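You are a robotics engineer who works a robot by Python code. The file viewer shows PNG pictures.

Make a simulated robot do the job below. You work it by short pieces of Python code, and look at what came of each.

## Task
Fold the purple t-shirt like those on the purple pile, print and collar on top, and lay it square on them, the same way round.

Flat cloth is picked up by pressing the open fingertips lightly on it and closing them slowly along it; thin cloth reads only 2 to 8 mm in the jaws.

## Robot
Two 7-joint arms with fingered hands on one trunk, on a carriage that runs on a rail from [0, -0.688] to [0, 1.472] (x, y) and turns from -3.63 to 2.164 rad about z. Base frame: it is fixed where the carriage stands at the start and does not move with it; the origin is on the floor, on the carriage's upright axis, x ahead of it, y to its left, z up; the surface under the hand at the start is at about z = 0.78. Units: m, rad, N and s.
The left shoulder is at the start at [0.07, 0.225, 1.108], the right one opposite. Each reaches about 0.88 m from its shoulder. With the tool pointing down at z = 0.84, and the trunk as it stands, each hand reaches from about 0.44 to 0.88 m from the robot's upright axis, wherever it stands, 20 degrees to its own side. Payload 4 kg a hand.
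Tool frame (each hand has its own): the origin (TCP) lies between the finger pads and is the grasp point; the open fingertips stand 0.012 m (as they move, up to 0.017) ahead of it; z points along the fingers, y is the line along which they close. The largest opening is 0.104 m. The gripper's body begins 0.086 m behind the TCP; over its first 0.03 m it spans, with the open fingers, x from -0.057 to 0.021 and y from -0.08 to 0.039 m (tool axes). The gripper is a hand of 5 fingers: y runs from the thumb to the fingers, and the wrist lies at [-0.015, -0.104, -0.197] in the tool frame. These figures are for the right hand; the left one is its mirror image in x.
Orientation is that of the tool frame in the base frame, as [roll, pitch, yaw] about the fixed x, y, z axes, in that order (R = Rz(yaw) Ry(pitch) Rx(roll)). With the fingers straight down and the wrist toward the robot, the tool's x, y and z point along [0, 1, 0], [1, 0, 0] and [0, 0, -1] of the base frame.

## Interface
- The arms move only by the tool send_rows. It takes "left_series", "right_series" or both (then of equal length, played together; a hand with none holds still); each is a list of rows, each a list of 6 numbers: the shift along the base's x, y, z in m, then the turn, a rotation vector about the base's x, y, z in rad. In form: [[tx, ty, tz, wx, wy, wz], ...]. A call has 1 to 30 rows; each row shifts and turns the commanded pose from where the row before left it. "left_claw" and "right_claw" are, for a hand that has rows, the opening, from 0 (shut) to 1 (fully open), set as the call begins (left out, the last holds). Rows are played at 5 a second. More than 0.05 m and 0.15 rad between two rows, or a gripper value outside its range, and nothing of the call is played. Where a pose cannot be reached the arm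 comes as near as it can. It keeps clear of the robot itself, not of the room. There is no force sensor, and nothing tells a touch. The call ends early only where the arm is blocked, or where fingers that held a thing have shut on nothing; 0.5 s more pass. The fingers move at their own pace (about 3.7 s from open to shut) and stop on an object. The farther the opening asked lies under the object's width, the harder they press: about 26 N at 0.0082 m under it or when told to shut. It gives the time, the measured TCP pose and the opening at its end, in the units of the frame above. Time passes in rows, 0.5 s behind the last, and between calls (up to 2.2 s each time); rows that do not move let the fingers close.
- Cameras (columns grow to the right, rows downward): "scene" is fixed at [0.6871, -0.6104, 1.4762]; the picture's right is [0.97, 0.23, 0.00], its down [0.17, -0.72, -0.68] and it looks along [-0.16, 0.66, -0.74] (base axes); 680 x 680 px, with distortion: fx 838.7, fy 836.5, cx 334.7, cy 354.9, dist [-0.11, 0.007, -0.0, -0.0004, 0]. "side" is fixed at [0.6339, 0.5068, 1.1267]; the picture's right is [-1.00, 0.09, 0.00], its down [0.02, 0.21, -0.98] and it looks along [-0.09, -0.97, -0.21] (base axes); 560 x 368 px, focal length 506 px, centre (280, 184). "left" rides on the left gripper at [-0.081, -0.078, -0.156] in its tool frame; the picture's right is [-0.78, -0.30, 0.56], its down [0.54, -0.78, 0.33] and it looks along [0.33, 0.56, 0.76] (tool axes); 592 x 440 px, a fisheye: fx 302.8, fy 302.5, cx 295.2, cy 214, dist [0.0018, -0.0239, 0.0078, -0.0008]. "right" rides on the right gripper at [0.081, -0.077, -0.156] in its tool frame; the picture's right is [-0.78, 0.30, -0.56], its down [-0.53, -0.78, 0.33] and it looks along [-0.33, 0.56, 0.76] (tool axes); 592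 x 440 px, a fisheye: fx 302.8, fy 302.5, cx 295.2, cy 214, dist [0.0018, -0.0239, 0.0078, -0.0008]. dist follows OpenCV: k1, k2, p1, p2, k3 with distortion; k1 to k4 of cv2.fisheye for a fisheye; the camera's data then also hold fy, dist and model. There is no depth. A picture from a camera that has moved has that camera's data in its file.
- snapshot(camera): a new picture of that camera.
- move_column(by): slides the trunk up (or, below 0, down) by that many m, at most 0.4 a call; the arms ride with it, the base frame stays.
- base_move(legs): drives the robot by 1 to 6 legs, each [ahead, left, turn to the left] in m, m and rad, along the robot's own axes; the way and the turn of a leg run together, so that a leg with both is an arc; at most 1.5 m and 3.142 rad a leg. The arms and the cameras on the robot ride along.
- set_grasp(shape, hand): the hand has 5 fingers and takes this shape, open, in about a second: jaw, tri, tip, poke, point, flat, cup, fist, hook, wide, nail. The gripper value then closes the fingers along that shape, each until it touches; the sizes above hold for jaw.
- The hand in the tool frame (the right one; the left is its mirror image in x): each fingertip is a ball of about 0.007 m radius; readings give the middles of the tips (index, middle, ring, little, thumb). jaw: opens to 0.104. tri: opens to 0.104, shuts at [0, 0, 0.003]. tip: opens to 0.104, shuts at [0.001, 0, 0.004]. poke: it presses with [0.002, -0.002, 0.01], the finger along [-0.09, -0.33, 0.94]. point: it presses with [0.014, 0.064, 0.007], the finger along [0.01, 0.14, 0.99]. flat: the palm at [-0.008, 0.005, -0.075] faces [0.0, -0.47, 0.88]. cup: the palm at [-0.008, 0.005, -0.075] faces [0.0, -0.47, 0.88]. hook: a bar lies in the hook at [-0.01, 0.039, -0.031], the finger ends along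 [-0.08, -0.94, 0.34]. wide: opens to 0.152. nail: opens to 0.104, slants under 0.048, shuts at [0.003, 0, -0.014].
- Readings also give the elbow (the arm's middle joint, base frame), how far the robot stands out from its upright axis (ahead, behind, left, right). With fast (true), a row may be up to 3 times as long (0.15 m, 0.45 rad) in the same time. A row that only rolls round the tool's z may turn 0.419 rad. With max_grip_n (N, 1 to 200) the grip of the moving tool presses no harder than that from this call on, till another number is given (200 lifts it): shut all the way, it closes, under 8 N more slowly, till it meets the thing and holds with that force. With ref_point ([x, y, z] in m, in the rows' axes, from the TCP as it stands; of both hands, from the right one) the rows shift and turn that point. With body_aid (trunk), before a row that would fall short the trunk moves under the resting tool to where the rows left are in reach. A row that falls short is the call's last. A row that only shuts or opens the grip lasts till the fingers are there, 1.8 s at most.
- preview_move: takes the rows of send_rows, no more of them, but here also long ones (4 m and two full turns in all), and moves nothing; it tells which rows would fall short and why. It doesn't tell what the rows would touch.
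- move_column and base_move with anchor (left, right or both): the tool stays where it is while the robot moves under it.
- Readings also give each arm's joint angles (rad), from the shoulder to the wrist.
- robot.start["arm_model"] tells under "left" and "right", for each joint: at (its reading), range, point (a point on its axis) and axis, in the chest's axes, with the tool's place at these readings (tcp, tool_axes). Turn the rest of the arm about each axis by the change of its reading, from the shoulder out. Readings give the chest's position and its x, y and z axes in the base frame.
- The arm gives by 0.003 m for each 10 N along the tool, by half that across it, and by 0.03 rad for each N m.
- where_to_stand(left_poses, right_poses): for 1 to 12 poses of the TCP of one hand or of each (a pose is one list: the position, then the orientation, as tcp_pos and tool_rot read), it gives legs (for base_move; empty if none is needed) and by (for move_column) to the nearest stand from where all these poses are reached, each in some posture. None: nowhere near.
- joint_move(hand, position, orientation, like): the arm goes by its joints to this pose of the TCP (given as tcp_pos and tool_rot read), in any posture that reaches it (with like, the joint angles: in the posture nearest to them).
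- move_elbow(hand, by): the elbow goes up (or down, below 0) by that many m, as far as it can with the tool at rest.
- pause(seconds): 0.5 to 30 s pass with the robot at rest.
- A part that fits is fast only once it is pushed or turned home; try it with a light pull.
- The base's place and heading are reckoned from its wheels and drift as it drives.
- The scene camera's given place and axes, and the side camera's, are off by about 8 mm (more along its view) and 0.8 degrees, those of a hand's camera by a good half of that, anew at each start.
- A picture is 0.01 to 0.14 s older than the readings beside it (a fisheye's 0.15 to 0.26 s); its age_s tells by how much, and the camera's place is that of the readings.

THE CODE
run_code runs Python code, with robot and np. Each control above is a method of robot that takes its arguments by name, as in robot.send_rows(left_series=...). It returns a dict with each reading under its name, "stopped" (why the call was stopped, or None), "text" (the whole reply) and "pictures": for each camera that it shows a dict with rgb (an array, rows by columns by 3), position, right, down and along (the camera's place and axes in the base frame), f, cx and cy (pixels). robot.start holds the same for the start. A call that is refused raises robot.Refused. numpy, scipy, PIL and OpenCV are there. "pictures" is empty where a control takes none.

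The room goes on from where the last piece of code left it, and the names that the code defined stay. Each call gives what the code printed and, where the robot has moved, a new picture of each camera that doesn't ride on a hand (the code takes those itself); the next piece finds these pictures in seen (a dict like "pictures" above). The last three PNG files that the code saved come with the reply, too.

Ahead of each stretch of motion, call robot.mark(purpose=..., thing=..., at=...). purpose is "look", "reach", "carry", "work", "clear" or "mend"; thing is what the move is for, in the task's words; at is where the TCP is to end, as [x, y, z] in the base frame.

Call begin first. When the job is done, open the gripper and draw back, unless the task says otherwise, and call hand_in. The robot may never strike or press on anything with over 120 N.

Request:
begin()

```text
The code runs in /workdir/runs/start0.
clock: 0.0
left_tcp_pos: [0.5233, 0.0582, 1.0286]
left_tool_rot: [3.142, 0.0, 1.571]
left_grip_width: 0.1037
left_shape: jaw
left_fingertips: [[-0.0065, 0.0579, 0.0035], [0.0109, 0.0591, 0.0043], [0.0282, 0.0598, -0.0002], [0.0424, 0.0572, -0.0185], [-0.0001, -0.0585, 0.0022]]
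left_joint angles: [1.698, 0.532, -1.344, 1.97, 1.143, -1.691, 1.36]
left_elbow: [0.37, 0.381, 1.151]
right_tcp_pos: [0.4921, -0.3851, 1.0301]
right_tool_rot: [3.142, 0.0, 1.572]
right_grip_width: 0.1037
right_shape: jaw
right_fingertips: [[0.0067, 0.058, 0.0027], [-0.011, 0.0585, 0.0035], [-0.0276, 0.059, -0.0003], [-0.0435, 0.0578, -0.0197], [0.0005, -0.0595, 0.0015]]
right_joint angles: [1.178, 1.398, -0.744, 2.032, -1.796, 1.456, -2.564]
right_elbow: [0.142, -0.558, 1.094]
trunk travel left (down, up): [-0.603, 0.337]
robot x, y, heading: [0.0008, -0.0046, 0.001]
stands out: [0.6, 0.23, 1.69, 0.91]
chest position: [0.0, 0.0, 1.1079]
chest axes: [[1.0, 0.0, 0.0], [0.0, 1.0, 0.0], [0.0, 0.0, 1.0]]
at 0 s; pictures: scene, side
```

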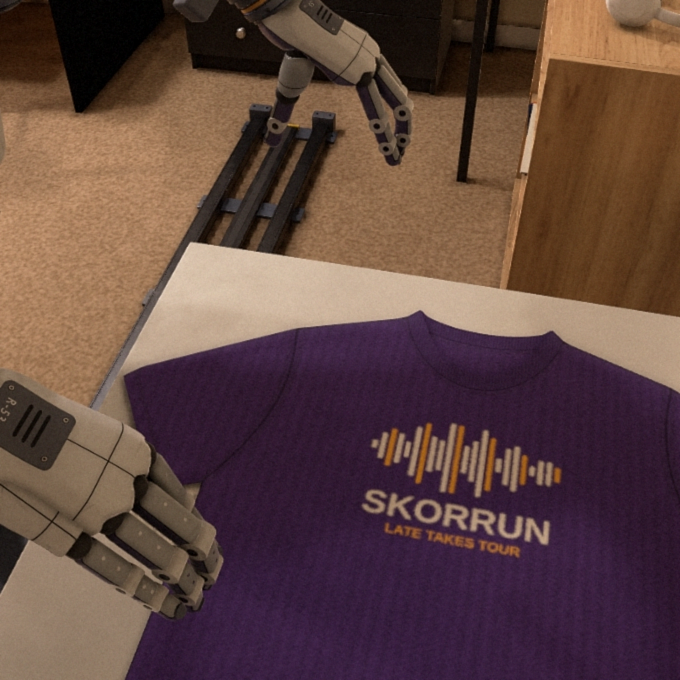

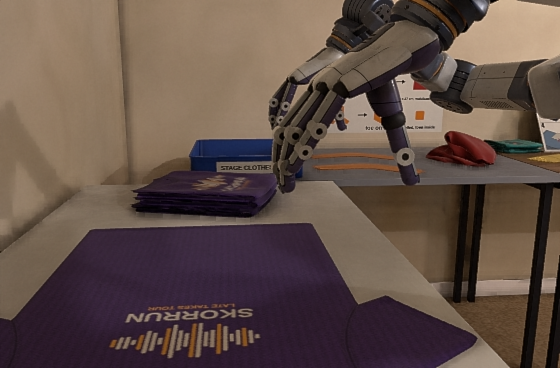

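```python
from PIL import Image
print(robot.start.keys())
for k,v in robot.start.items():
    if k not in ('pictures','text'): print(k,v)
P={}
for c in ['scene','side','left','right']:
    r=robot.snapshot(camera=c)
    p=r['pictures'][c]; P[c]=p
    print(c,{k:v for k,v in p.items() if k!='rgb'})
    im=Image.fromarray(p['rgb'])
    im.resize((im.width*2,im.height*2),Image.LANCZOS).save(f's0_{c}.png')
```

```text
dict_keys(['stopped', 'text', 'clock', 'left_tcp_pos', 'left_tool_rot', 'left_grip_width', 'left_shape', 'left_fingertips', 'left_joint angles', 'left_elbow', 'right_tcp_pos', 'right_tool_rot', 'right_grip_width', 'right_shape', 'right_fingertips', 'right_joint angles', 'right_elbow', 'trunk travel left (down, up)', 'robot x, y, heading', 'stands out', 'chest position', 'chest axes', 'pictures', 'arm_model'])
stopped None
clock 0.0
left_tcp_pos [0.5233, 0.0582, 1.0286]
left_tool_rot [3.142, 0.0, 1.571]
left_grip_width 0.1037
left_shape jaw
left_fingertips [[-0.0065, 0.0579, 0.0035], [0.0109, 0.0591, 0.0043], [0.0282, 0.0598, -0.0002], [0.0424, 0.0572, -0.0185], [-0.0001, -0.0585, 0.0022]]
left_joint angles [1.698, 0.532, -1.344, 1.97, 1.143, -1.691, 1.36]
left_elbow [0.37, 0.381, 1.151]
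right_tcp_pos [0.4921, -0.3851, 1.0301]
right_tool_rot [3.142, 0.0, 1.572]
right_grip_width 0.1037
right_shape jaw
right_fingertips [[0.0067, 0.058, 0.0027], [-0.011, 0.0585, 0.0035], [-0.0276, 0.059, -0.0003], [-0.0435, 0.0578, -0.0197], [0.0005, -0.0595, 0.0015]]
right_joint angles [1.178, 1.398, -0.744, 2.032, -1.796, 1.456, -2.564]
right_elbow [0.142, -0.558, 1.094]
trunk travel left (down, up) [-0.603, 0.337]
robot x, y, heading [0.0008, -0.0046, 0.001]
stands out [0.6, 0.23, 1.69, 0.91]
chest position [0.0, 0.0, 1.1079]
chest axes [[1.0, 0.0, 0.0], [0.0, 1.0, 0.0], [0.0, 0.0, 1.0]]
arm_model {'left': {'at': [1.69873, 0.53302, -1.34408, 1.97083, 1.14302, -1.6914, 1.35996], 'range': [[-1.15192, 2.96706], [-0.40143, 2.56563], [-2.56563, 2.56563], [0.03491, 2.51327], [-2.86234, 2.86234], [-2.00713, 2.00713], [-3.00197, 3.00197]], 'point': [[0.07, 0.155, 0.0], [0.07, 0.225, 0.0], [0.1571, 0.2768, 0.0112], [0.3697, 0.381, 0.0431], [0.3986, 0.2844, 0.0699], [0.4189, 0.0731, 0.118], [0.452, 0.0731, 0.074]], 'axis': [[0.0, -1.0, 0.0], [-0.1275, 0.0, 0.9918], [-0.8543, -0.5081, -0.1098], [0.2376, -0.1936, -0.9519], [-0.0933, 0.9709, -0.2207], [-0.7812, -0.2088, -0.5884], [-0.6016, -0.0001, 0.7988]], 'slides': [False, False, False, False, False, False, False], 'tcp': [0.5233, 0.0581, -0.0793], 'tool_axes': [[0.0004, 1.0, 0.0004], [1.0, -0.0004, -0.0003], [-0.0003, 0.0004, -1.0]]}, 'right': {'at': [1.17722, 1.39731, -0.74386, 2.03209, -1.79612, 1.45526, -2.56389], 'range': [[-1.15192, 2.96706], [-0.40143, 2.56563], [-2.56563, 2.56563], [0.03491, 2.51327], [-2.86234, 2.86234], [-2.00713, 2.00713], [-3.00197, 3.00197]], 'point': [[0.07, -0.155, 0.0], [0.07, -0.225, 0.0], [0.0863, -0.3255, -0.0068], [0.1422, -0.5576, -0.014], [0.2281, -0.5186, 0.0304], [0.3877, -0.4004, 0.1195],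 [0.4208, -0.4003, 0.0755]], 'axis': [[0.0, -1.0, 0.0], [-0.3834, 0.0, -0.9236], [0.1594, -0.985, -0.0662], [-0.4098, -0.1271, 0.9033], [0.7333, 0.5431, 0.4091], [-0.4373, 0.8374, -0.328], [0.6017, 0.0013, -0.7987]], 'slides': [False, False, False, False, False, False, False], 'tcp': [0.4921, -0.3851, -0.0778], 'tool_axes': [[-0.0013, 1.0, 0.0007], [1.0, 0.0013, -0.0001], [-0.0001, 0.0007, -1.0]]}}
scene {'position': array([ 0.6871, -0.6104,  1.4762]), 'right': array([0.9728, 0.2318, 0.    ]), 'down': array([ 0.1708, -0.7166, -0.6763]), 'along': array([-0.1568,  0.6578, -0.7367]), 'f': 838.7, 'cx': 334.7, 'cy': 354.9, 'fy': 836.5, 'dist': array([-0.11  ,  0.007 , -0.    , -0.0004,  0.    ]), 'model': 'radial', 'age_s': 0.091}
side {'position': array([0.6339, 0.5068, 1.1267]), 'right': array([-0.9961,  0.0883,  0.    ]), 'down': array([ 0.0187,  0.2114, -0.9772]), 'along': array([-0.0863, -0.9734, -0.2122]), 'f': 505.5, 'cx': 280.0, 'cy': 184.0, 'age_s': 0.094}
left {'position': array([ 0.4453, -0.0222,  1.1843]), 'right': array([-0.2972, -0.7761, -0.5562]), 'down': array([-0.7769,  0.5352, -0.3317]), 'along': array([ 0.5551,  0.3335, -0.7621]), 'f': 302.8, 'cx': 295.2, 'cy': 214.0, 'fy': 302.5, 'dist': array([ 0.0018, -0.0239,  0.0078, -0.0008]), 'model': 'fisheye', 'age_s': 0.231}
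right {'position': array([ 0.4154, -0.3044,  1.185 ]), 'right': array([ 0.2976, -0.7758,  0.5564]), 'down': array([-0.7767, -0.5356, -0.3316]), 'along': array([ 0.5553, -0.3335, -0.7619]), 'f': 302.8, 'cx': 295.2, 'cy': 214.0, 'fy': 302.5, 'dist': array([ 0.0018, -0.0239,  0.0078, -0.0008]), 'model': 'fisheye', 'age_s': 0.192}
at 0 s; pictures: s0_side.png, s0_left.png, s0_right.png
```

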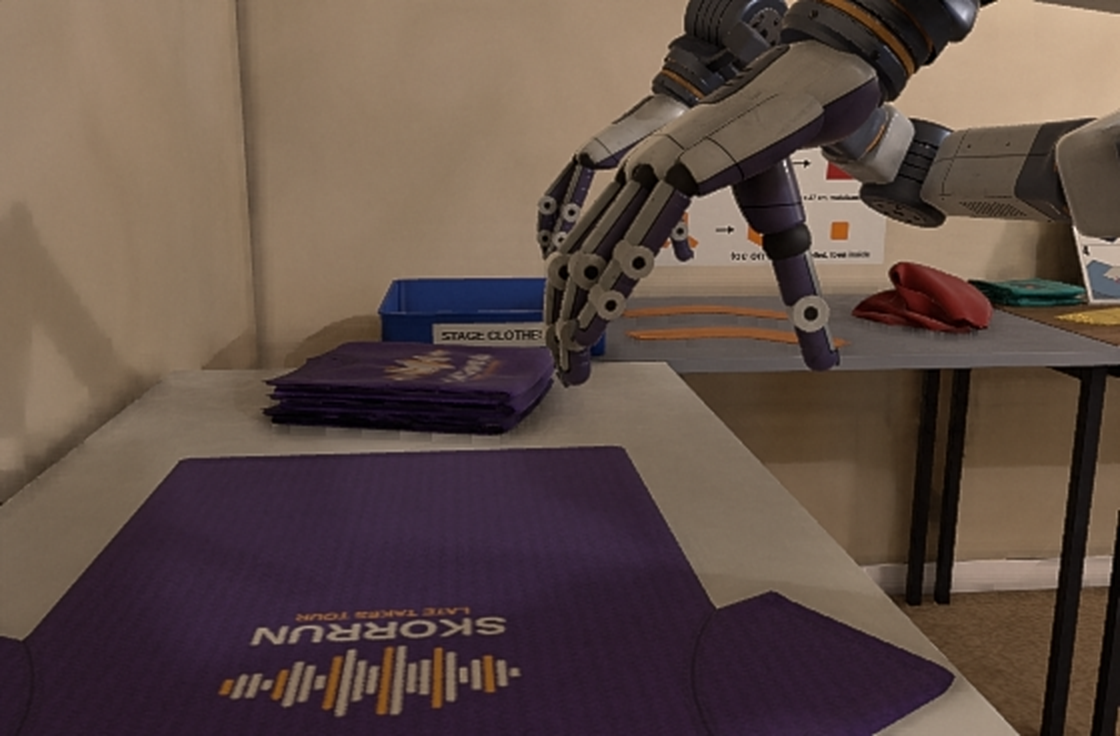

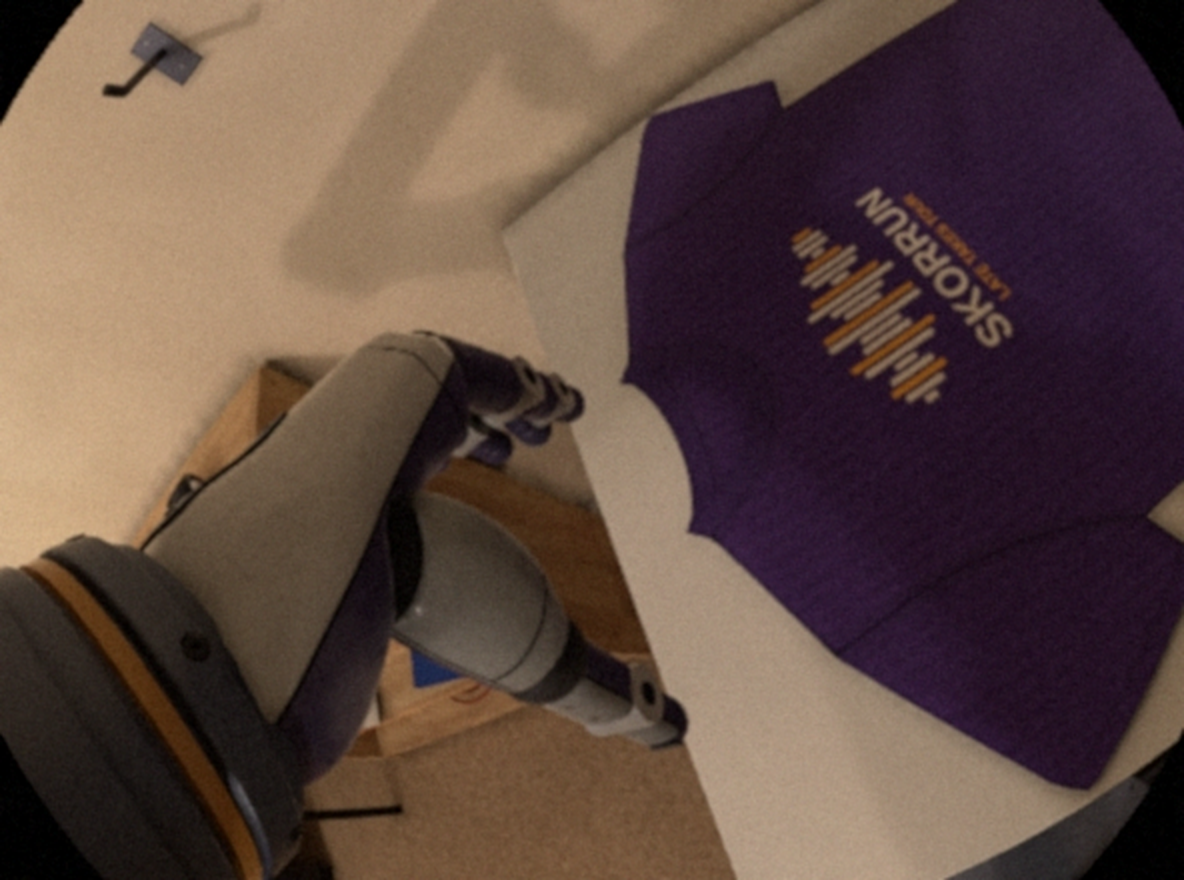

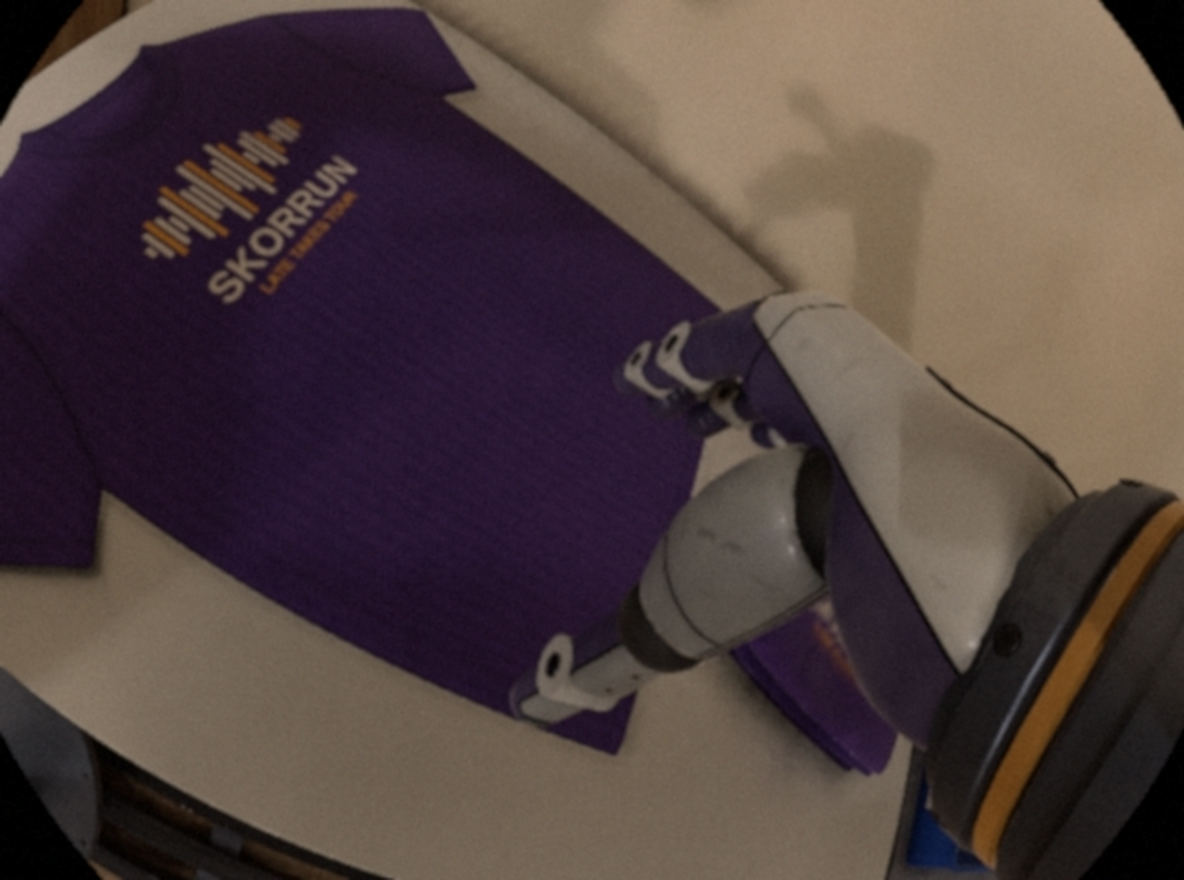

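```python
import cv2
from PIL import ImageDraw
from scipy.spatial.transform import Rotation as Rot
def proj(p,X):
    X=np.asarray(X,float); d=X-np.asarray(p['position'])
    x=d@p['right']; y=d@p['down']; z=d@p['along']
    m=p.get('model'); fy=p.get('fy',p['f'])
    if m=='fisheye':
        r=np.hypot(x,y); th=np.arctan2(r,z); k=p['dist']
        td=th*(1+k[0]*th**2+k[1]*th**4+k[2]*th**6+k[3]*th**8)
        s=td/np.maximum(r,1e-9); u=x*s; v=y*s; ok=th<1.45
    else:
        ok=z>0.01; z=np.maximum(z,0.01); u=x/z; v=y/z
        if m=='radial':
            k=p['dist']; r2=u*u+v*v; ok=ok&(r2<1.0); g=1+k[0]*r2+k[1]*r2**2+k[4]*r2**3
            u,v=u*g+2*k[2]*u*v+k[3]*(r2+2*u*u), v*g+k[2]*(r2+2*v*v)+2*k[3]*u*v
    U=p['f']*u+p['cx']; V=fy*v+p['cy']
    return np.stack([np.where(ok,U,-1e4),np.where(ok,V,-1e4)],-1)
def ray(p,uv):
    m=p.get('model'); fy=p.get('fy',p['f'])
    u=(uv[0]-p['cx'])/p['f']; v=(uv[1]-p['cy'])/fy
    if m=='fisheye':
        td=np.hypot(u,v); th=td; k=p['dist']
        for _ in range(30): th=td/(1+k[0]*th**2+k[1]*th**4+k[2]*th**6+k[3]*th**8)
        d=np.array([u/td*np.sin(th),v/td*np.sin(th),np.cos(th)])
    elif m=='radial':
        K=np.array([[p['f'],0,p['cx']],[0,fy,p['cy']],[0,0,1]])
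        q=cv2.undistortPoints(np.array([[uv]],float),K,np.array(p['dist']))[0,0]; d=np.array([q[0],q[1],1])
    else: d=np.array([u,v,1])
    w=d[0]*p['right']+d[1]*p['down']+d[2]*p['along']
    return w/np.linalg.norm(w)
def onz(p,uv,z=0.78):
    w=ray(p,uv); o=np.asarray(p['position']); return o+w*(z-o[2])/w[2]
def tri(obs):
    A=np.zeros((3,3)); b=np.zeros(3)
    for p,uv in obs:
        w=ray(p,uv); M=np.eye(3)-np.outer(w,w); A+=M; b+=M@p['position']
    X=np.linalg.solve(A,b)
    return X,[np.round(proj(p,X)-uv,1) for p,uv in obs]
def top(p,name=None,z=0.78,xr=(0.15,1.2),yr=(-1.25,0.25),s=900,gain=1.5,grid=0.1):
    # as seen by robot: x up, y left
    H=int((xr[1]-xr[0])*s); W=int((yr[1]-yr[0])*s)
    xs=xr[1]-np.arange(H)/s; ys=yr[1]-np.arange(W)/s
    X=np.stack(np.broadcast_arrays(xs[:,None],ys[None,:],z),-1)
    uv=proj(p,X).astype(np.float32)
    o=cv2.remap(p['rgb'],uv[...,0],uv[...,1],cv2.INTER_CUBIC)
    o=(255*np.clip(o/255*gain,0,1)**0.8).astype(np.uint8)
    im=Image.fromarray(o); d=ImageDraw.Draw(im,'RGBA')
    if grid:
        for x in np.arange(np.ceil(xr[0]/grid)*grid,xr[1],grid):
            r=(xr[1]-x)*s; d.line([(0,r),(W,r)],fill=(0,255,255,70)); d.text((2,r),f'{x:.2f}',fill=(255,255,0,255))
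        for y in np.arange(np.ceil(yr[0]/grid)*grid,yr[1],grid):
            c=(yr[1]-y)*s; d.line([(c,0),(c,H)],fill=(0,255,255,70)); d.text((c+2,2),f'{y:.2f}',fill=(255,255,0,255))
    if name: im.save(name)
    return im
for c in ['scene','side','left','right']: top(P[c],f't_{c}.png')
```

```text
at 0 s; pictures: t_side.png, t_left.png, t_right.png
```

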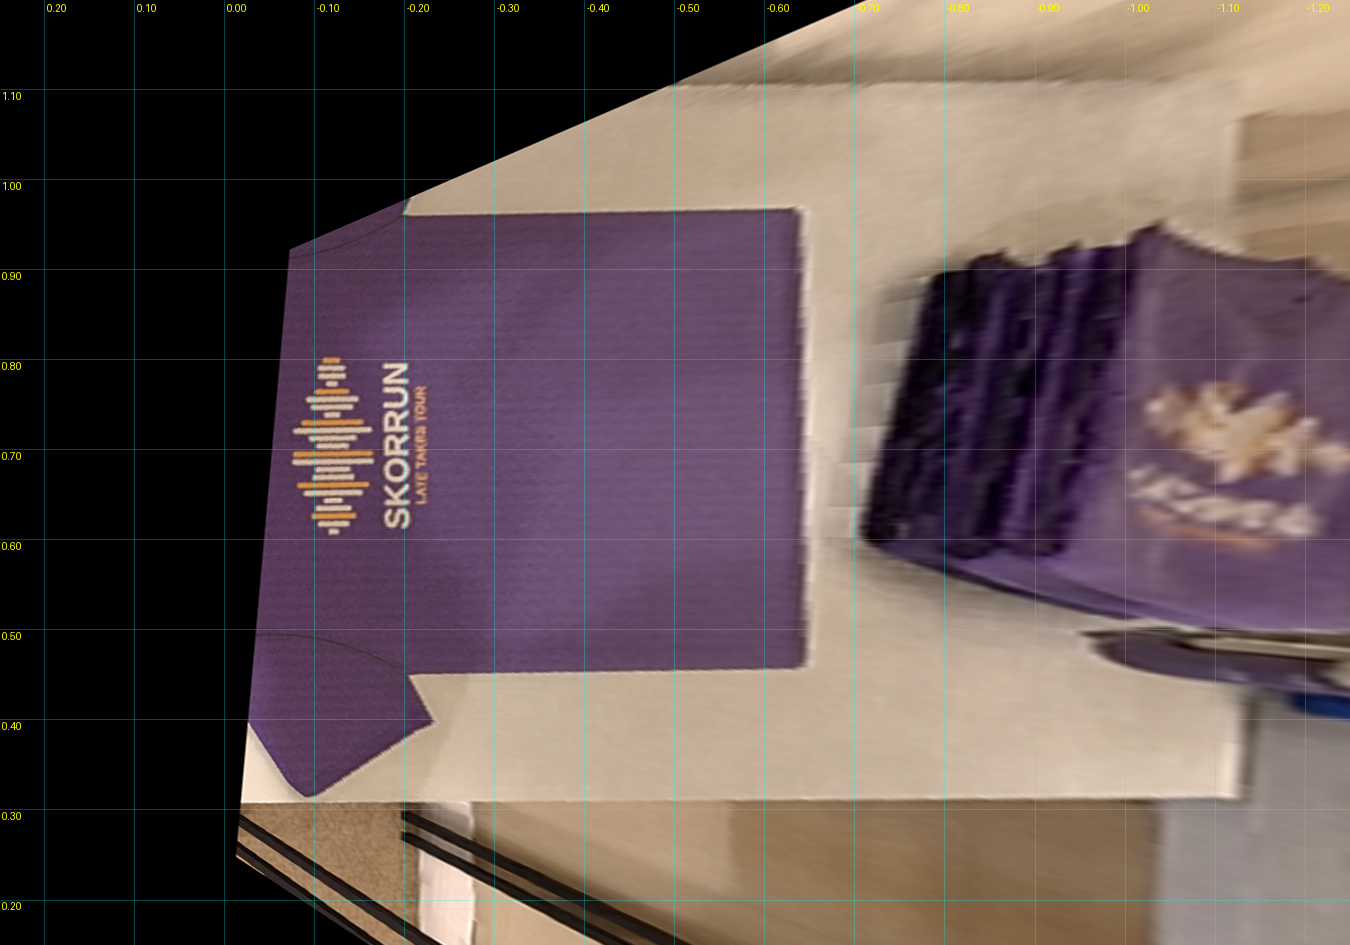

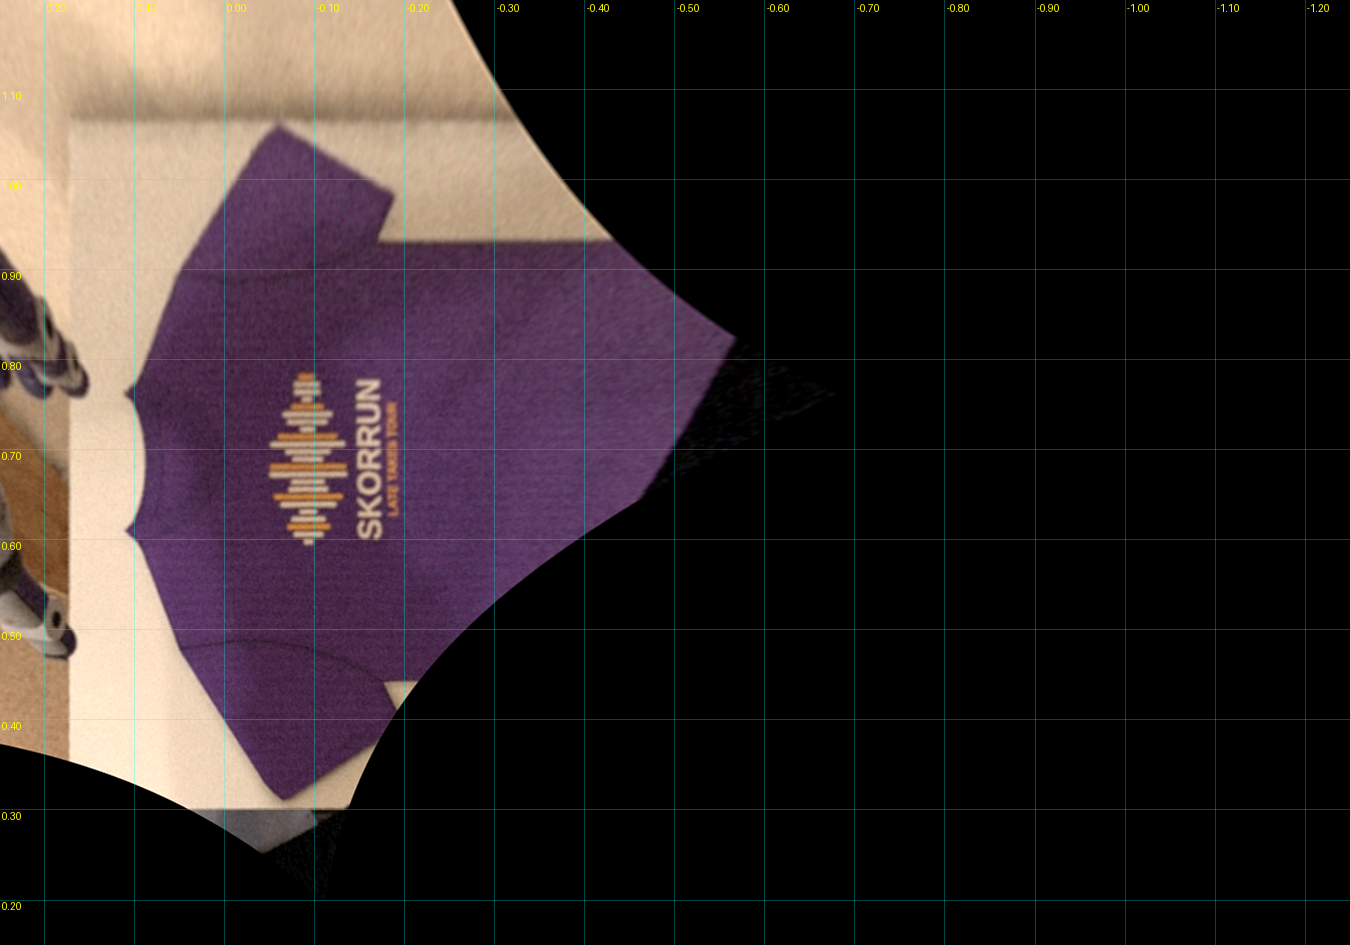

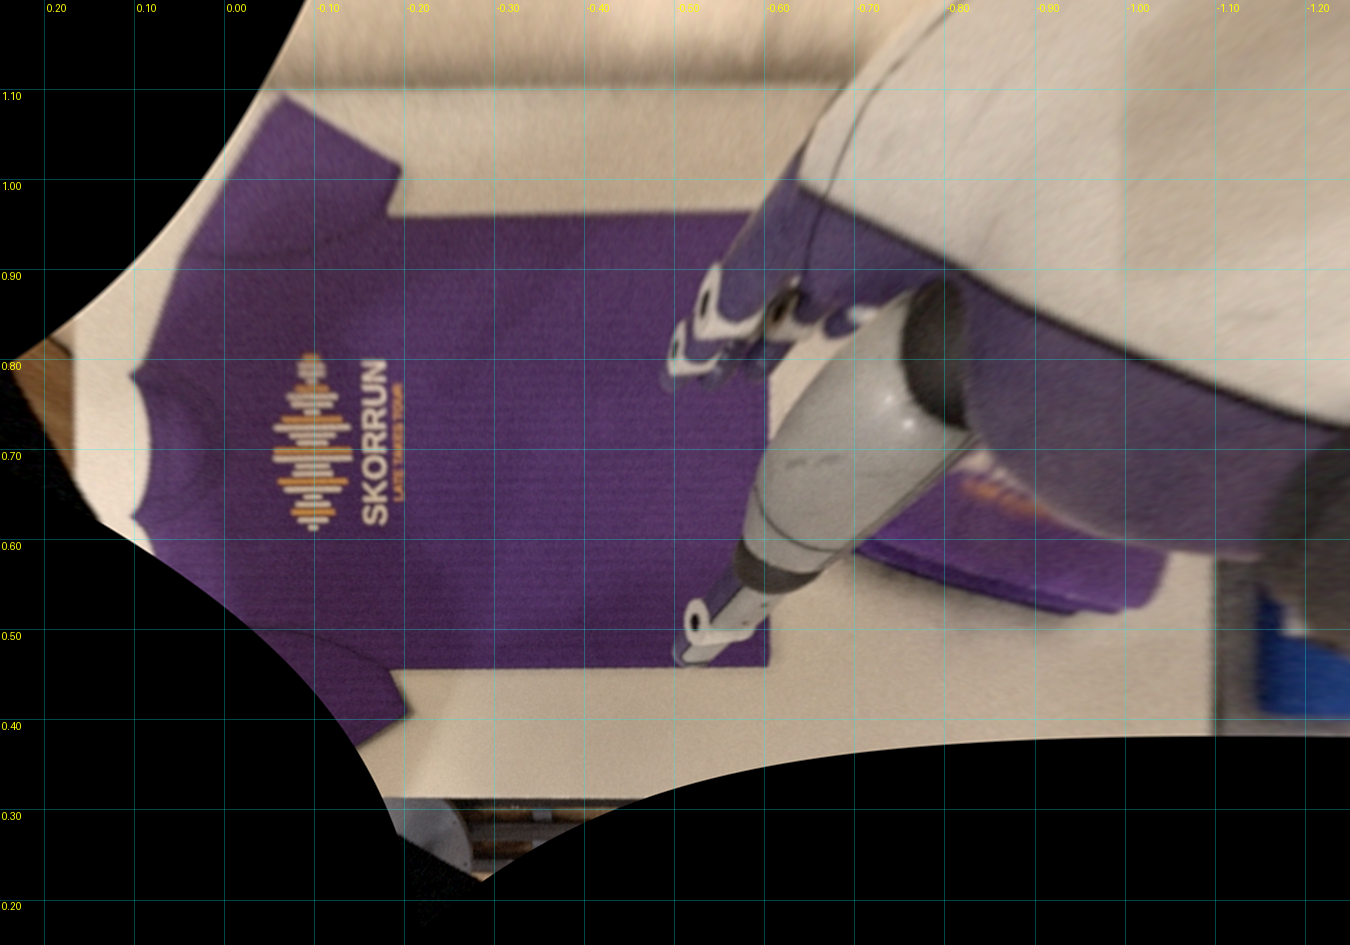

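View /workdir/runs/start0/t_scene.png

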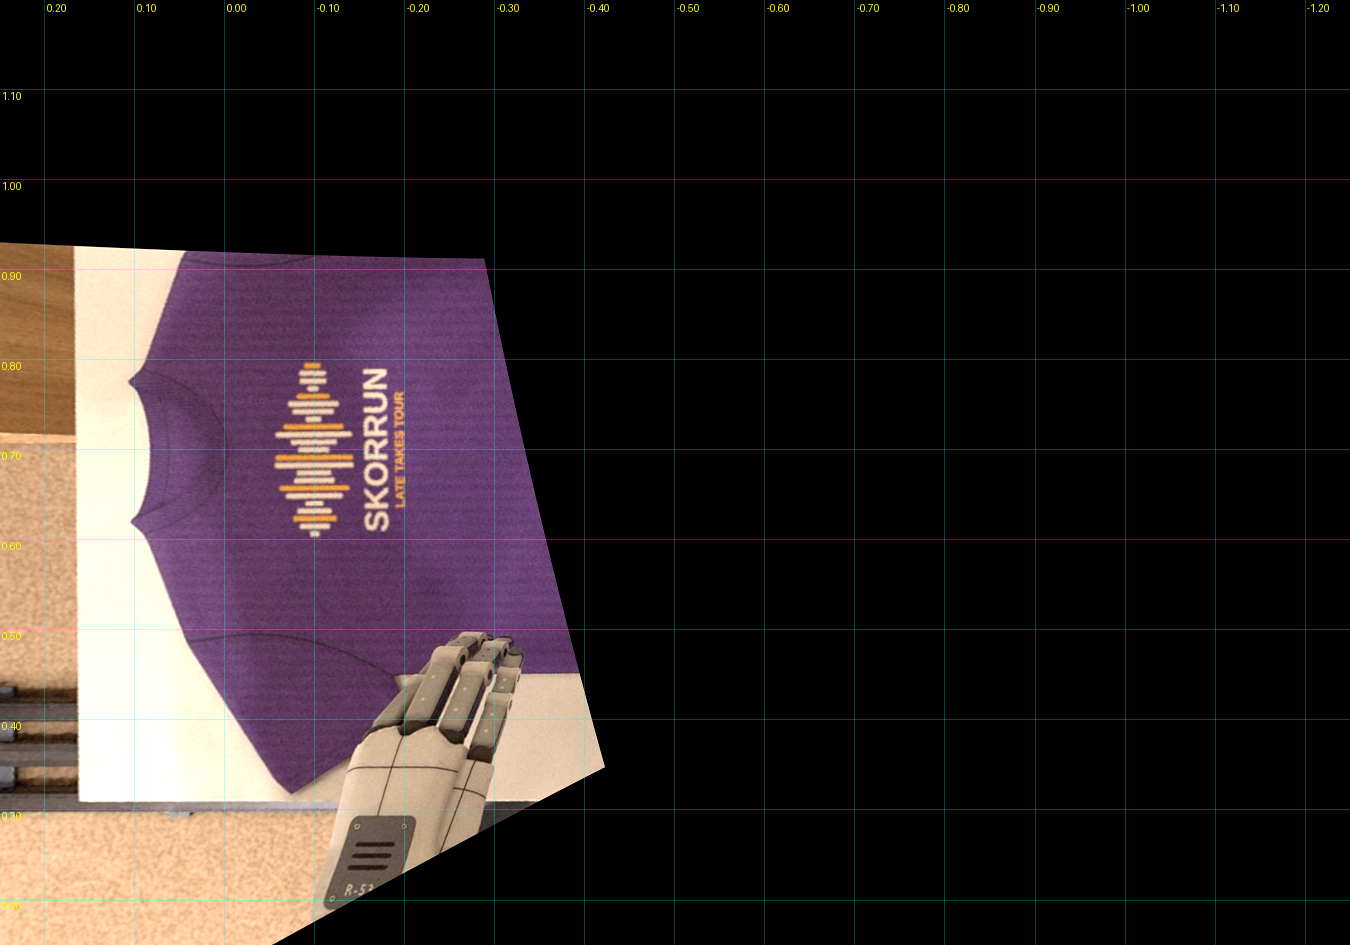

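```python
def avg(c,n=6):
    ps=[robot.snapshot(camera=c)['pictures'][c] for _ in range(n)]
    p=dict(ps[-1]); p['rgb']=np.mean([q['rgb'].astype(float) for q in ps],0).round().astype(np.uint8); return p
def crop(p,box,k,name,gain=1.6,ticks=10,pts=None):
    x0,y0,x1,y1=box
    a=p['rgb'][y0:y1,x0:x1]
    a=cv2.resize(a,None,fx=k,fy=k,interpolation=cv2.INTER_CUBIC)
    a=(255*np.clip(a/255*gain,0,1)**0.7).astype(np.uint8)
    im=Image.fromarray(a); d=ImageDraw.Draw(im,'RGBA')
    if ticks:
        for x in range(-(-x0//ticks)*ticks,x1,ticks):
            c=(x-x0+.5)*k; d.line([(c,0),(c,8)],fill=(0,255,255,255)); d.text((c+2,8),str(x),fill=(0,255,255,255))
        for y in range(-(-y0//ticks)*ticks,y1,ticks):
            c=(y-y0+.5)*k; d.line([(0,c),(8,c)],fill=(0,255,255,255)); d.text((10,c-4),str(y),fill=(0,255,255,255))
    if pts is not None:
        for u,v in pts:
            cx=(u-x0+.5)*k; cy=(v-y0+.5)*k; d.ellipse([cx-3,cy-3,cx+3,cy+3],outline=(0,255,0,255))
    im.save(name); return im
P0={c:avg(c) for c in ['scene','side','left','right']}
crop(P0['side'],(120,155,300,230),8,'a.png')
crop(P0['right'],(340,280,480,410),8,'b.png')
crop(P0['side'],(300,50,560,190),5,'c.png',gain=1.1,ticks=20)
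```

```text
at 0 s; pictures: a.png, b.png, c.png
```

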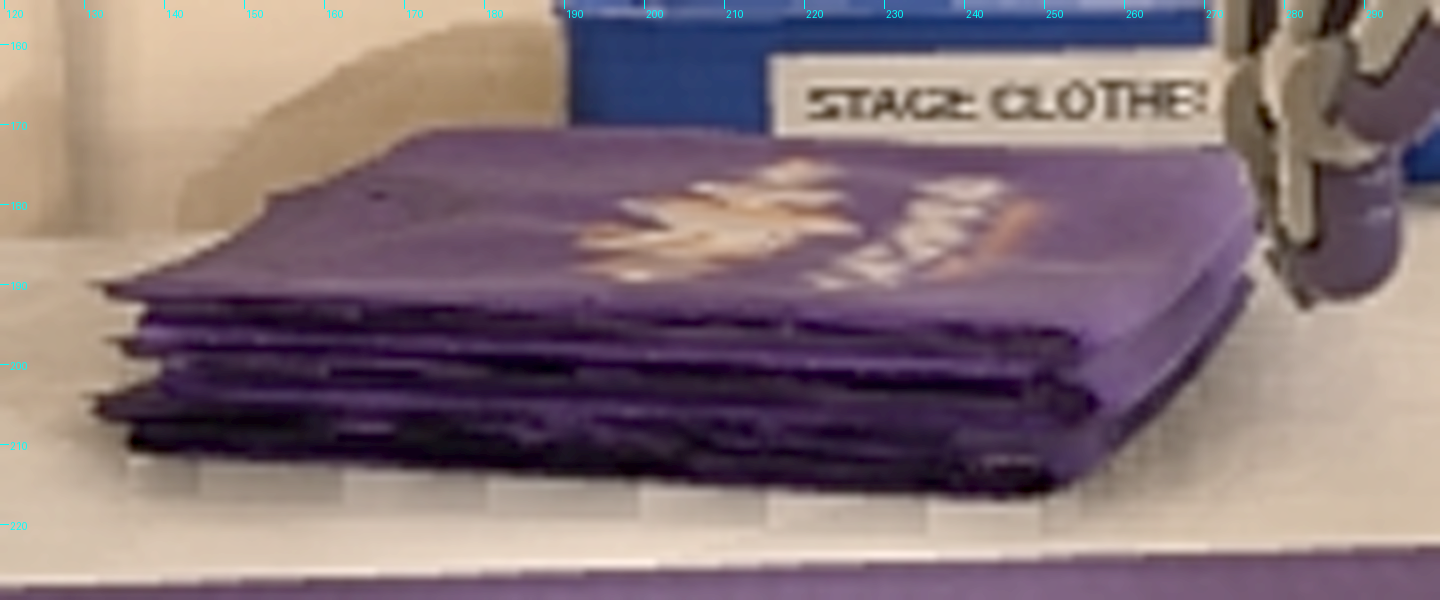

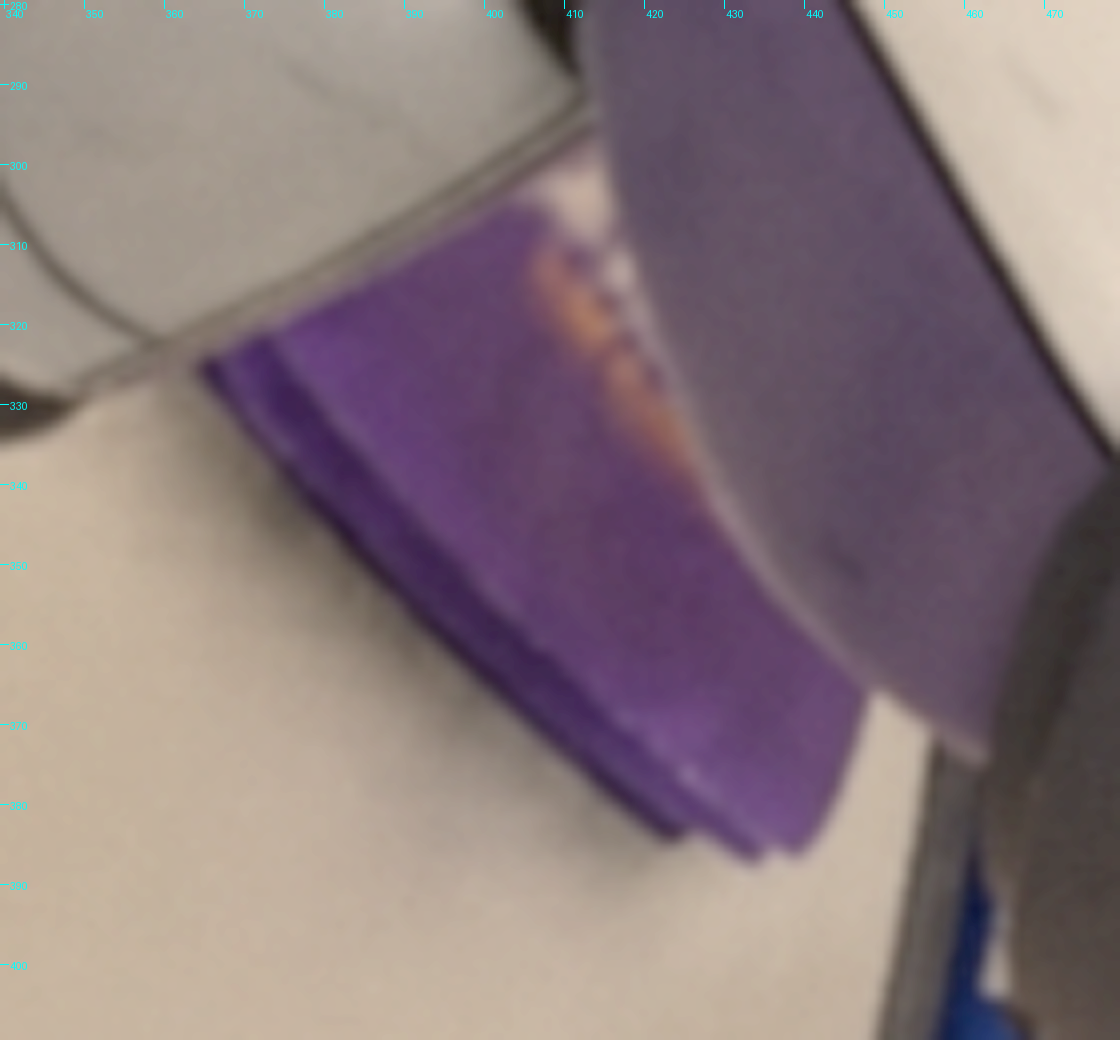

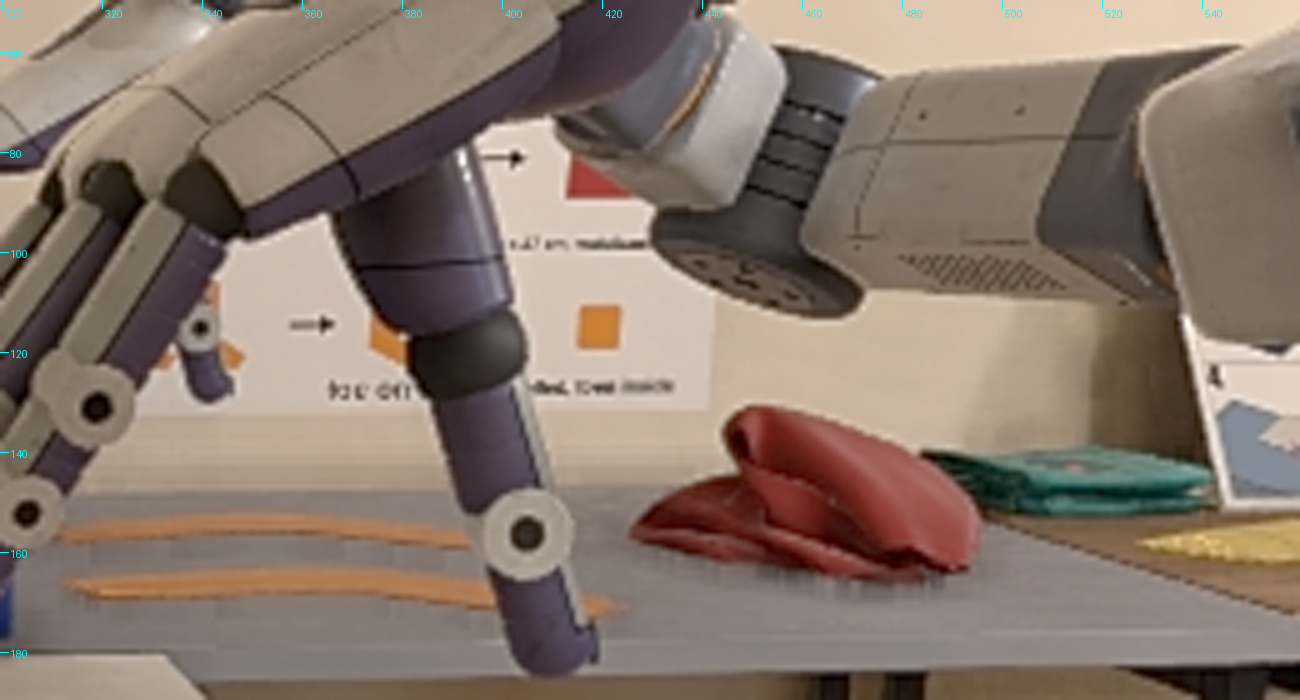

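```python
from scipy.optimize import least_squares
def m2w(c,r,z=0.78): return np.array([1.2-r/900,0.25-c/900,z])
F={'side':{'apn':(409,675),'apf':(403,215),'sln':(434,721),'stn':(306,798),'hn':(806,667),'hf':(803,208)},
'left':{'apn':(383,682),'apf':(378,241),'stn':(284,800),'stf':(278,122),'slf':(396,195),'cn':(124,530),'cf':(124,393)},
'right':{'apn':(389,670),'apf':(387,216),'sln':(413,713),'stf':(283,92),'slf':(403,169),'cn':(130,517),'cf':(129,376),'hn':(770,666)},
'scene':{'apn':(394,675),'stn':(291,794),'cn':(130,521),'cf':(128,381)}}
T={c:np.array(top(P0[c],grid=0).convert('L')).astype(np.float32) for c in P0}
def match(A,B,pt,guess,h=20,w=12):
    t=cv2.GaussianBlur(A,(0,0),1.2)[pt[1]-h:pt[1]+h+1,pt[0]-h:pt[0]+h+1]
    S=cv2.GaussianBlur(B,(0,0),1.2)[guess[1]-h-w:guess[1]+h+w+1,guess[0]-h-w:guess[0]+h+w+1]
    R=cv2.matchTemplate(S,t,cv2.TM_CCOEFF_NORMED); i,j=np.unravel_index(R.argmax(),R.shape)
    if 0<i<2*w and 0<j<2*w:
        di=.5*(R[i-1,j]-R[i+1,j])/(R[i-1,j]-2*R[i,j]+R[i+1,j]); dj=.5*(R[i,j-1]-R[i,j+1])/(R[i,j-1]-2*R[i,j]+R[i,j+1])
    else: di=dj=0
    return (guess[0]-w+j+dj,guess[1]-w+i+di),R.max()
for n,pt in {'p1':(314,375),'p2':(314,522),'p3':(380,380),'p4':(380,518),'p5':(285,455),'p6':(385,450)}.items():
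    F['scene'][n]=pt
    for c,off in {'side':(20,-3),'left':(-7,9),'right':(-2,-6)}.items():
        q,sc=match(T['scene'],T[c],pt,(pt[0]+off[0],pt[1]+off[1])); F[c][n]=q
for n in ['apn','apf','cn','cf','stf','slf','sln','hn']:
    for c in F:
        if c!='right' and n in F[c] and not (c=='scene' and n=='apn'):
            try:
                q,sc=match(T['right'],T[c],tuple(map(int,F['right'][n])),tuple(map(int,F[c][n])),h=12,w=5); 
                if sc>0.9: F[c][n]=q
            except Exception as e: pass
obs=[(c,n,proj(P0[c],m2w(*F[c][n]))) for c in F for n in F[c]]
names=sorted({n for c,n,u in obs}); cams=['scene','side','left','right']
def corr(p,e):
    q=dict(p); Rc=np.stack([p['right'],p['down'],p['along']],1)
    q['position']=p['position']+Rc@e[:3]; Rn=Rc@Rot.from_rotvec(e[3:]).as_matrix()
    q['right'],q['down'],q['along']=Rn.T; return q
r0=robot.start
def res(v):
    E=v[:24].reshape(4,6); z=v[24]; XY=v[25:].reshape(-1,2); o=[]
    Q={c:corr(P0[c],E[i]) for i,c in enumerate(cams)}
    for c,n,u in obs: o+=list((proj(Q[c],np.r_[XY[names.index(n)],z])-u)/0.5)
    for i,c in enumerate(cams):
        k=1 if i<2 else .55
        o+=list(E[i,:3]/(0.006*k))+list(E[i,3:]/(0.010*k))
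    return np.array(o)
v0=np.r_[np.zeros(24),0.78,np.concatenate([m2w(*[F[c][n] for c in F if n in F[c]][-1])[:2] for n in names])]
s=least_squares(res,v0,loss='soft_l1'); v=s.x
C=np.linalg.inv(s.jac.T@s.jac)
print(np.round(v[:24].reshape(4,6),4)); print('z',v[24],np.sqrt(C[24,24]))
for n,xy in zip(names,v[25:].reshape(-1,2)): print(n,np.round(xy,3))
print(np.round(res(v)[:2*len(obs)].std(),2))
E={c:v[:24].reshape(4,6)[i] for i,c in enumerate(cams)}; ZT=v[24]
Q={c:corr(P0[c],E[c]) for c in cams}
print('pile near-right bottom',onz(Q['right'],(424,384),ZT),'near-left',onz(Q['right'],(364,326),ZT))
print('side bottom',[np.round(onz(Q['side'],u,ZT),3) for u in [(135,211),(250,216.5),(276,192)]])
print(tri([(Q['side'],(274,173.5)),(Q['right'],(441,385))]))
for z in (0.835,0.845):
    print(z,[np.round(onz(Q['side'],u,z),3) for u in [(131,190),(255,196),(275,174),(171,171),(153,179)]])
top(Q['side'],'a.png',z=0.842,xr=(0.4,1.05),yr=(-1.15,-0.55),s=1200)
```

```text
[[ 0.0042  0.0023  0.0092  0.0076 -0.0075  0.0042]
 [-0.001   0.0066 -0.0012 -0.0028  0.0106 -0.0044]
 [-0.0013 -0.0046 -0.0018  0.0046  0.0003 -0.0024]
 [-0.0006  0.0034 -0.0016 -0.003  -0.0136 -0.0031]]
z 0.7825810577313302 0.004752898376593424
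apf [ 0.942 -0.176]
apn [ 0.447 -0.18 ]
cf [0.77  0.108]
cn [0.615 0.108]
hf [ 0.944 -0.594]
hn [ 0.453 -0.599]
p1 [ 0.777 -0.096]
p2 [ 0.616 -0.096]
p3 [ 0.772 -0.169]
p4 [ 0.621 -0.168]
p5 [ 0.69  -0.064]
p6 [ 0.695 -0.174]
slf [ 0.992 -0.195]
sln [ 0.398 -0.206]
stf [ 1.075 -0.063]
stn [ 0.315 -0.068]
0.73
pile near-right bottom [ 0.51192845 -0.92312019  0.78258106] near-left [ 0.57733723 -0.68585868  0.78258106]
side bottom [array([ 0.873, -0.733,  0.783]), array([ 0.59 , -0.662,  0.783]), array([ 0.505, -0.912,  0.783])]
(array([ 0.50963269, -0.91270441,  0.83632611]), [array([0.5, 0.3]), array([ 0.5, -0.6])])
0.835 [array([ 0.881, -0.738,  0.835]), array([ 0.579, -0.654,  0.835]), array([ 0.508, -0.917,  0.835]), array([ 0.811, -0.982,  0.835]), array([ 0.846, -0.869,  0.835])]
0.845 [array([ 0.872, -0.695,  0.845]), array([ 0.581, -0.614,  0.845]), array([ 0.512, -0.867,  0.845]), array([ 0.804, -0.93 ,  0.845]), array([ 0.839, -0.821,  0.845])]
at 0 s; pictures: a.png
```

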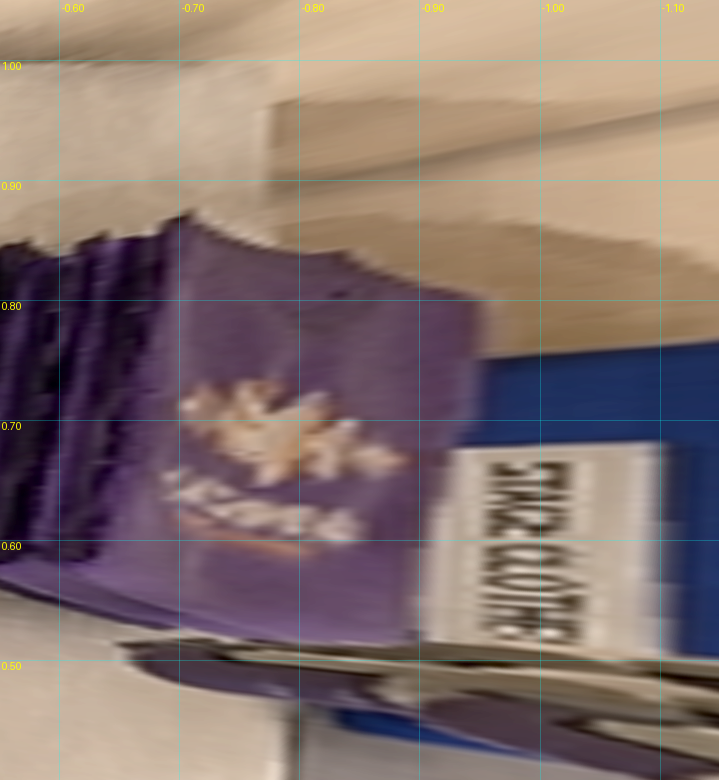

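```python
R0=Rot.from_euler('xyz',[np.pi,0,np.pi/2])
def ori(yaw=0,tilt=0,roll=0):
    return Rot.from_euler('z',yaw,degrees=True)*Rot.from_euler('y',-tilt,degrees=True)*Rot.from_euler('x',roll,degrees=True)*R0
def pose(p,R): return [float(a) for a in p]+[float(a) for a in R.as_euler('xyz')]
pts=[(0.565,0.79,0),(0.44,1.35,20),(0.72,1.05,20),(0.44,0.80,30)]
L=[pose((x,0.045,z),ori(0,t)) for x,z,t in pts]; Rr=[pose((x,-0.573,z),ori(0,t)) for x,z,t in pts]
r=robot.where_to_stand(left_poses=L,right_poses=Rr); print(r['text'])
for pt in pts:
    x,z,t=pt
    r=robot.where_to_stand(left_poses=[pose((x,0.31,z),ori(0,t))],right_poses=[pose((x,-0.31,z),ori(0,t))]); print(pt,r['text'])
```

```text
legs: [[0.0, -0.1501, 0.0]]
by: 0.0
(0.565, 0.79, 0) legs: []
by: 0.0
(0.44, 1.35, 20) legs: []
by: 0.0
(0.72, 1.05, 20) legs: []
by: 0.0
(0.44, 0.8, 30) legs: []
by: 0.0
at 0 s; pictures: scene, side
```

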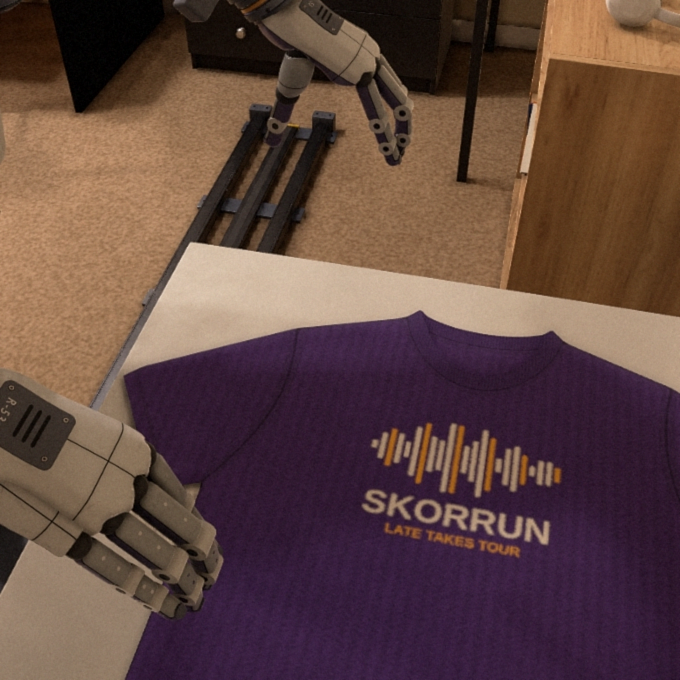

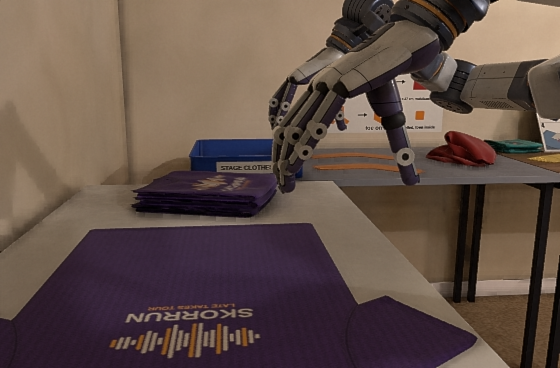

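```python
robot.mark(purpose='reach',thing='purple t-shirt',at=[0.492,-0.645,1.03])
r=robot.base_move(legs=[[0,-0.26,0]],anchor='left'); print(r['text'])
P1={c:avg(c) for c in ['left','right']}
top(corr(P1['right'],E['right']),'a.png',z=ZT)
top(corr(P1['right'],E['right']),'b.png',z=0.84,xr=(0.4,1.05),yr=(-1.15,-0.55),s=1400)
crop(P1['right'],(0,0,592,440),2,'c.png',ticks=50)
```

```text
clock: 5.8
left_tcp_pos: [0.5228, 0.0596, 1.0285]
left_tool_rot: [3.142, 0.0, 1.571]
left_grip_width: 0.1037
left_shape: jaw
left_fingertips: [[-0.0065, 0.0579, 0.0035], [0.0109, 0.0591, 0.0043], [0.0282, 0.0598, -0.0002], [0.0424, 0.0572, -0.0185], [-0.0001, -0.0585, 0.0022]]
left_joint angles: [1.59, 1.236, -1.21, 2.026, 1.29, -1.447, 0.77]
left_elbow: [0.199, 0.2811, 1.117]
right_tcp_pos: [0.4921, -0.6436, 1.0303]
right_tool_rot: [3.142, 0.0, 1.572]
right_grip_width: 0.1037
right_shape: jaw
right_fingertips: [[0.0067, 0.058, 0.0027], [-0.011, 0.0585, 0.0035], [-0.0276, 0.059, -0.0003], [-0.0435, 0.0578, -0.0197], [0.0005, -0.0595, 0.0015]]
right_joint angles: [1.178, 1.396, -0.744, 2.032, -1.796, 1.456, -2.564]
right_elbow: [0.142, -0.816, 1.094]
trunk travel left (down, up): [-0.603, 0.337]
robot x, y, heading: [0.001, -0.2623, 0.001]
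stands out: [0.6, 0.23, 1.95, 0.65]
chest position: [-0.0, -0.2585, 1.1077]
chest axes: [[1.0, 0.0, 0.0], [0.0, 1.0, -0.0004], [0.0, 0.0004, 1.0]]
at 6 s; pictures: scene, side, a.png, b.png, c.png
```

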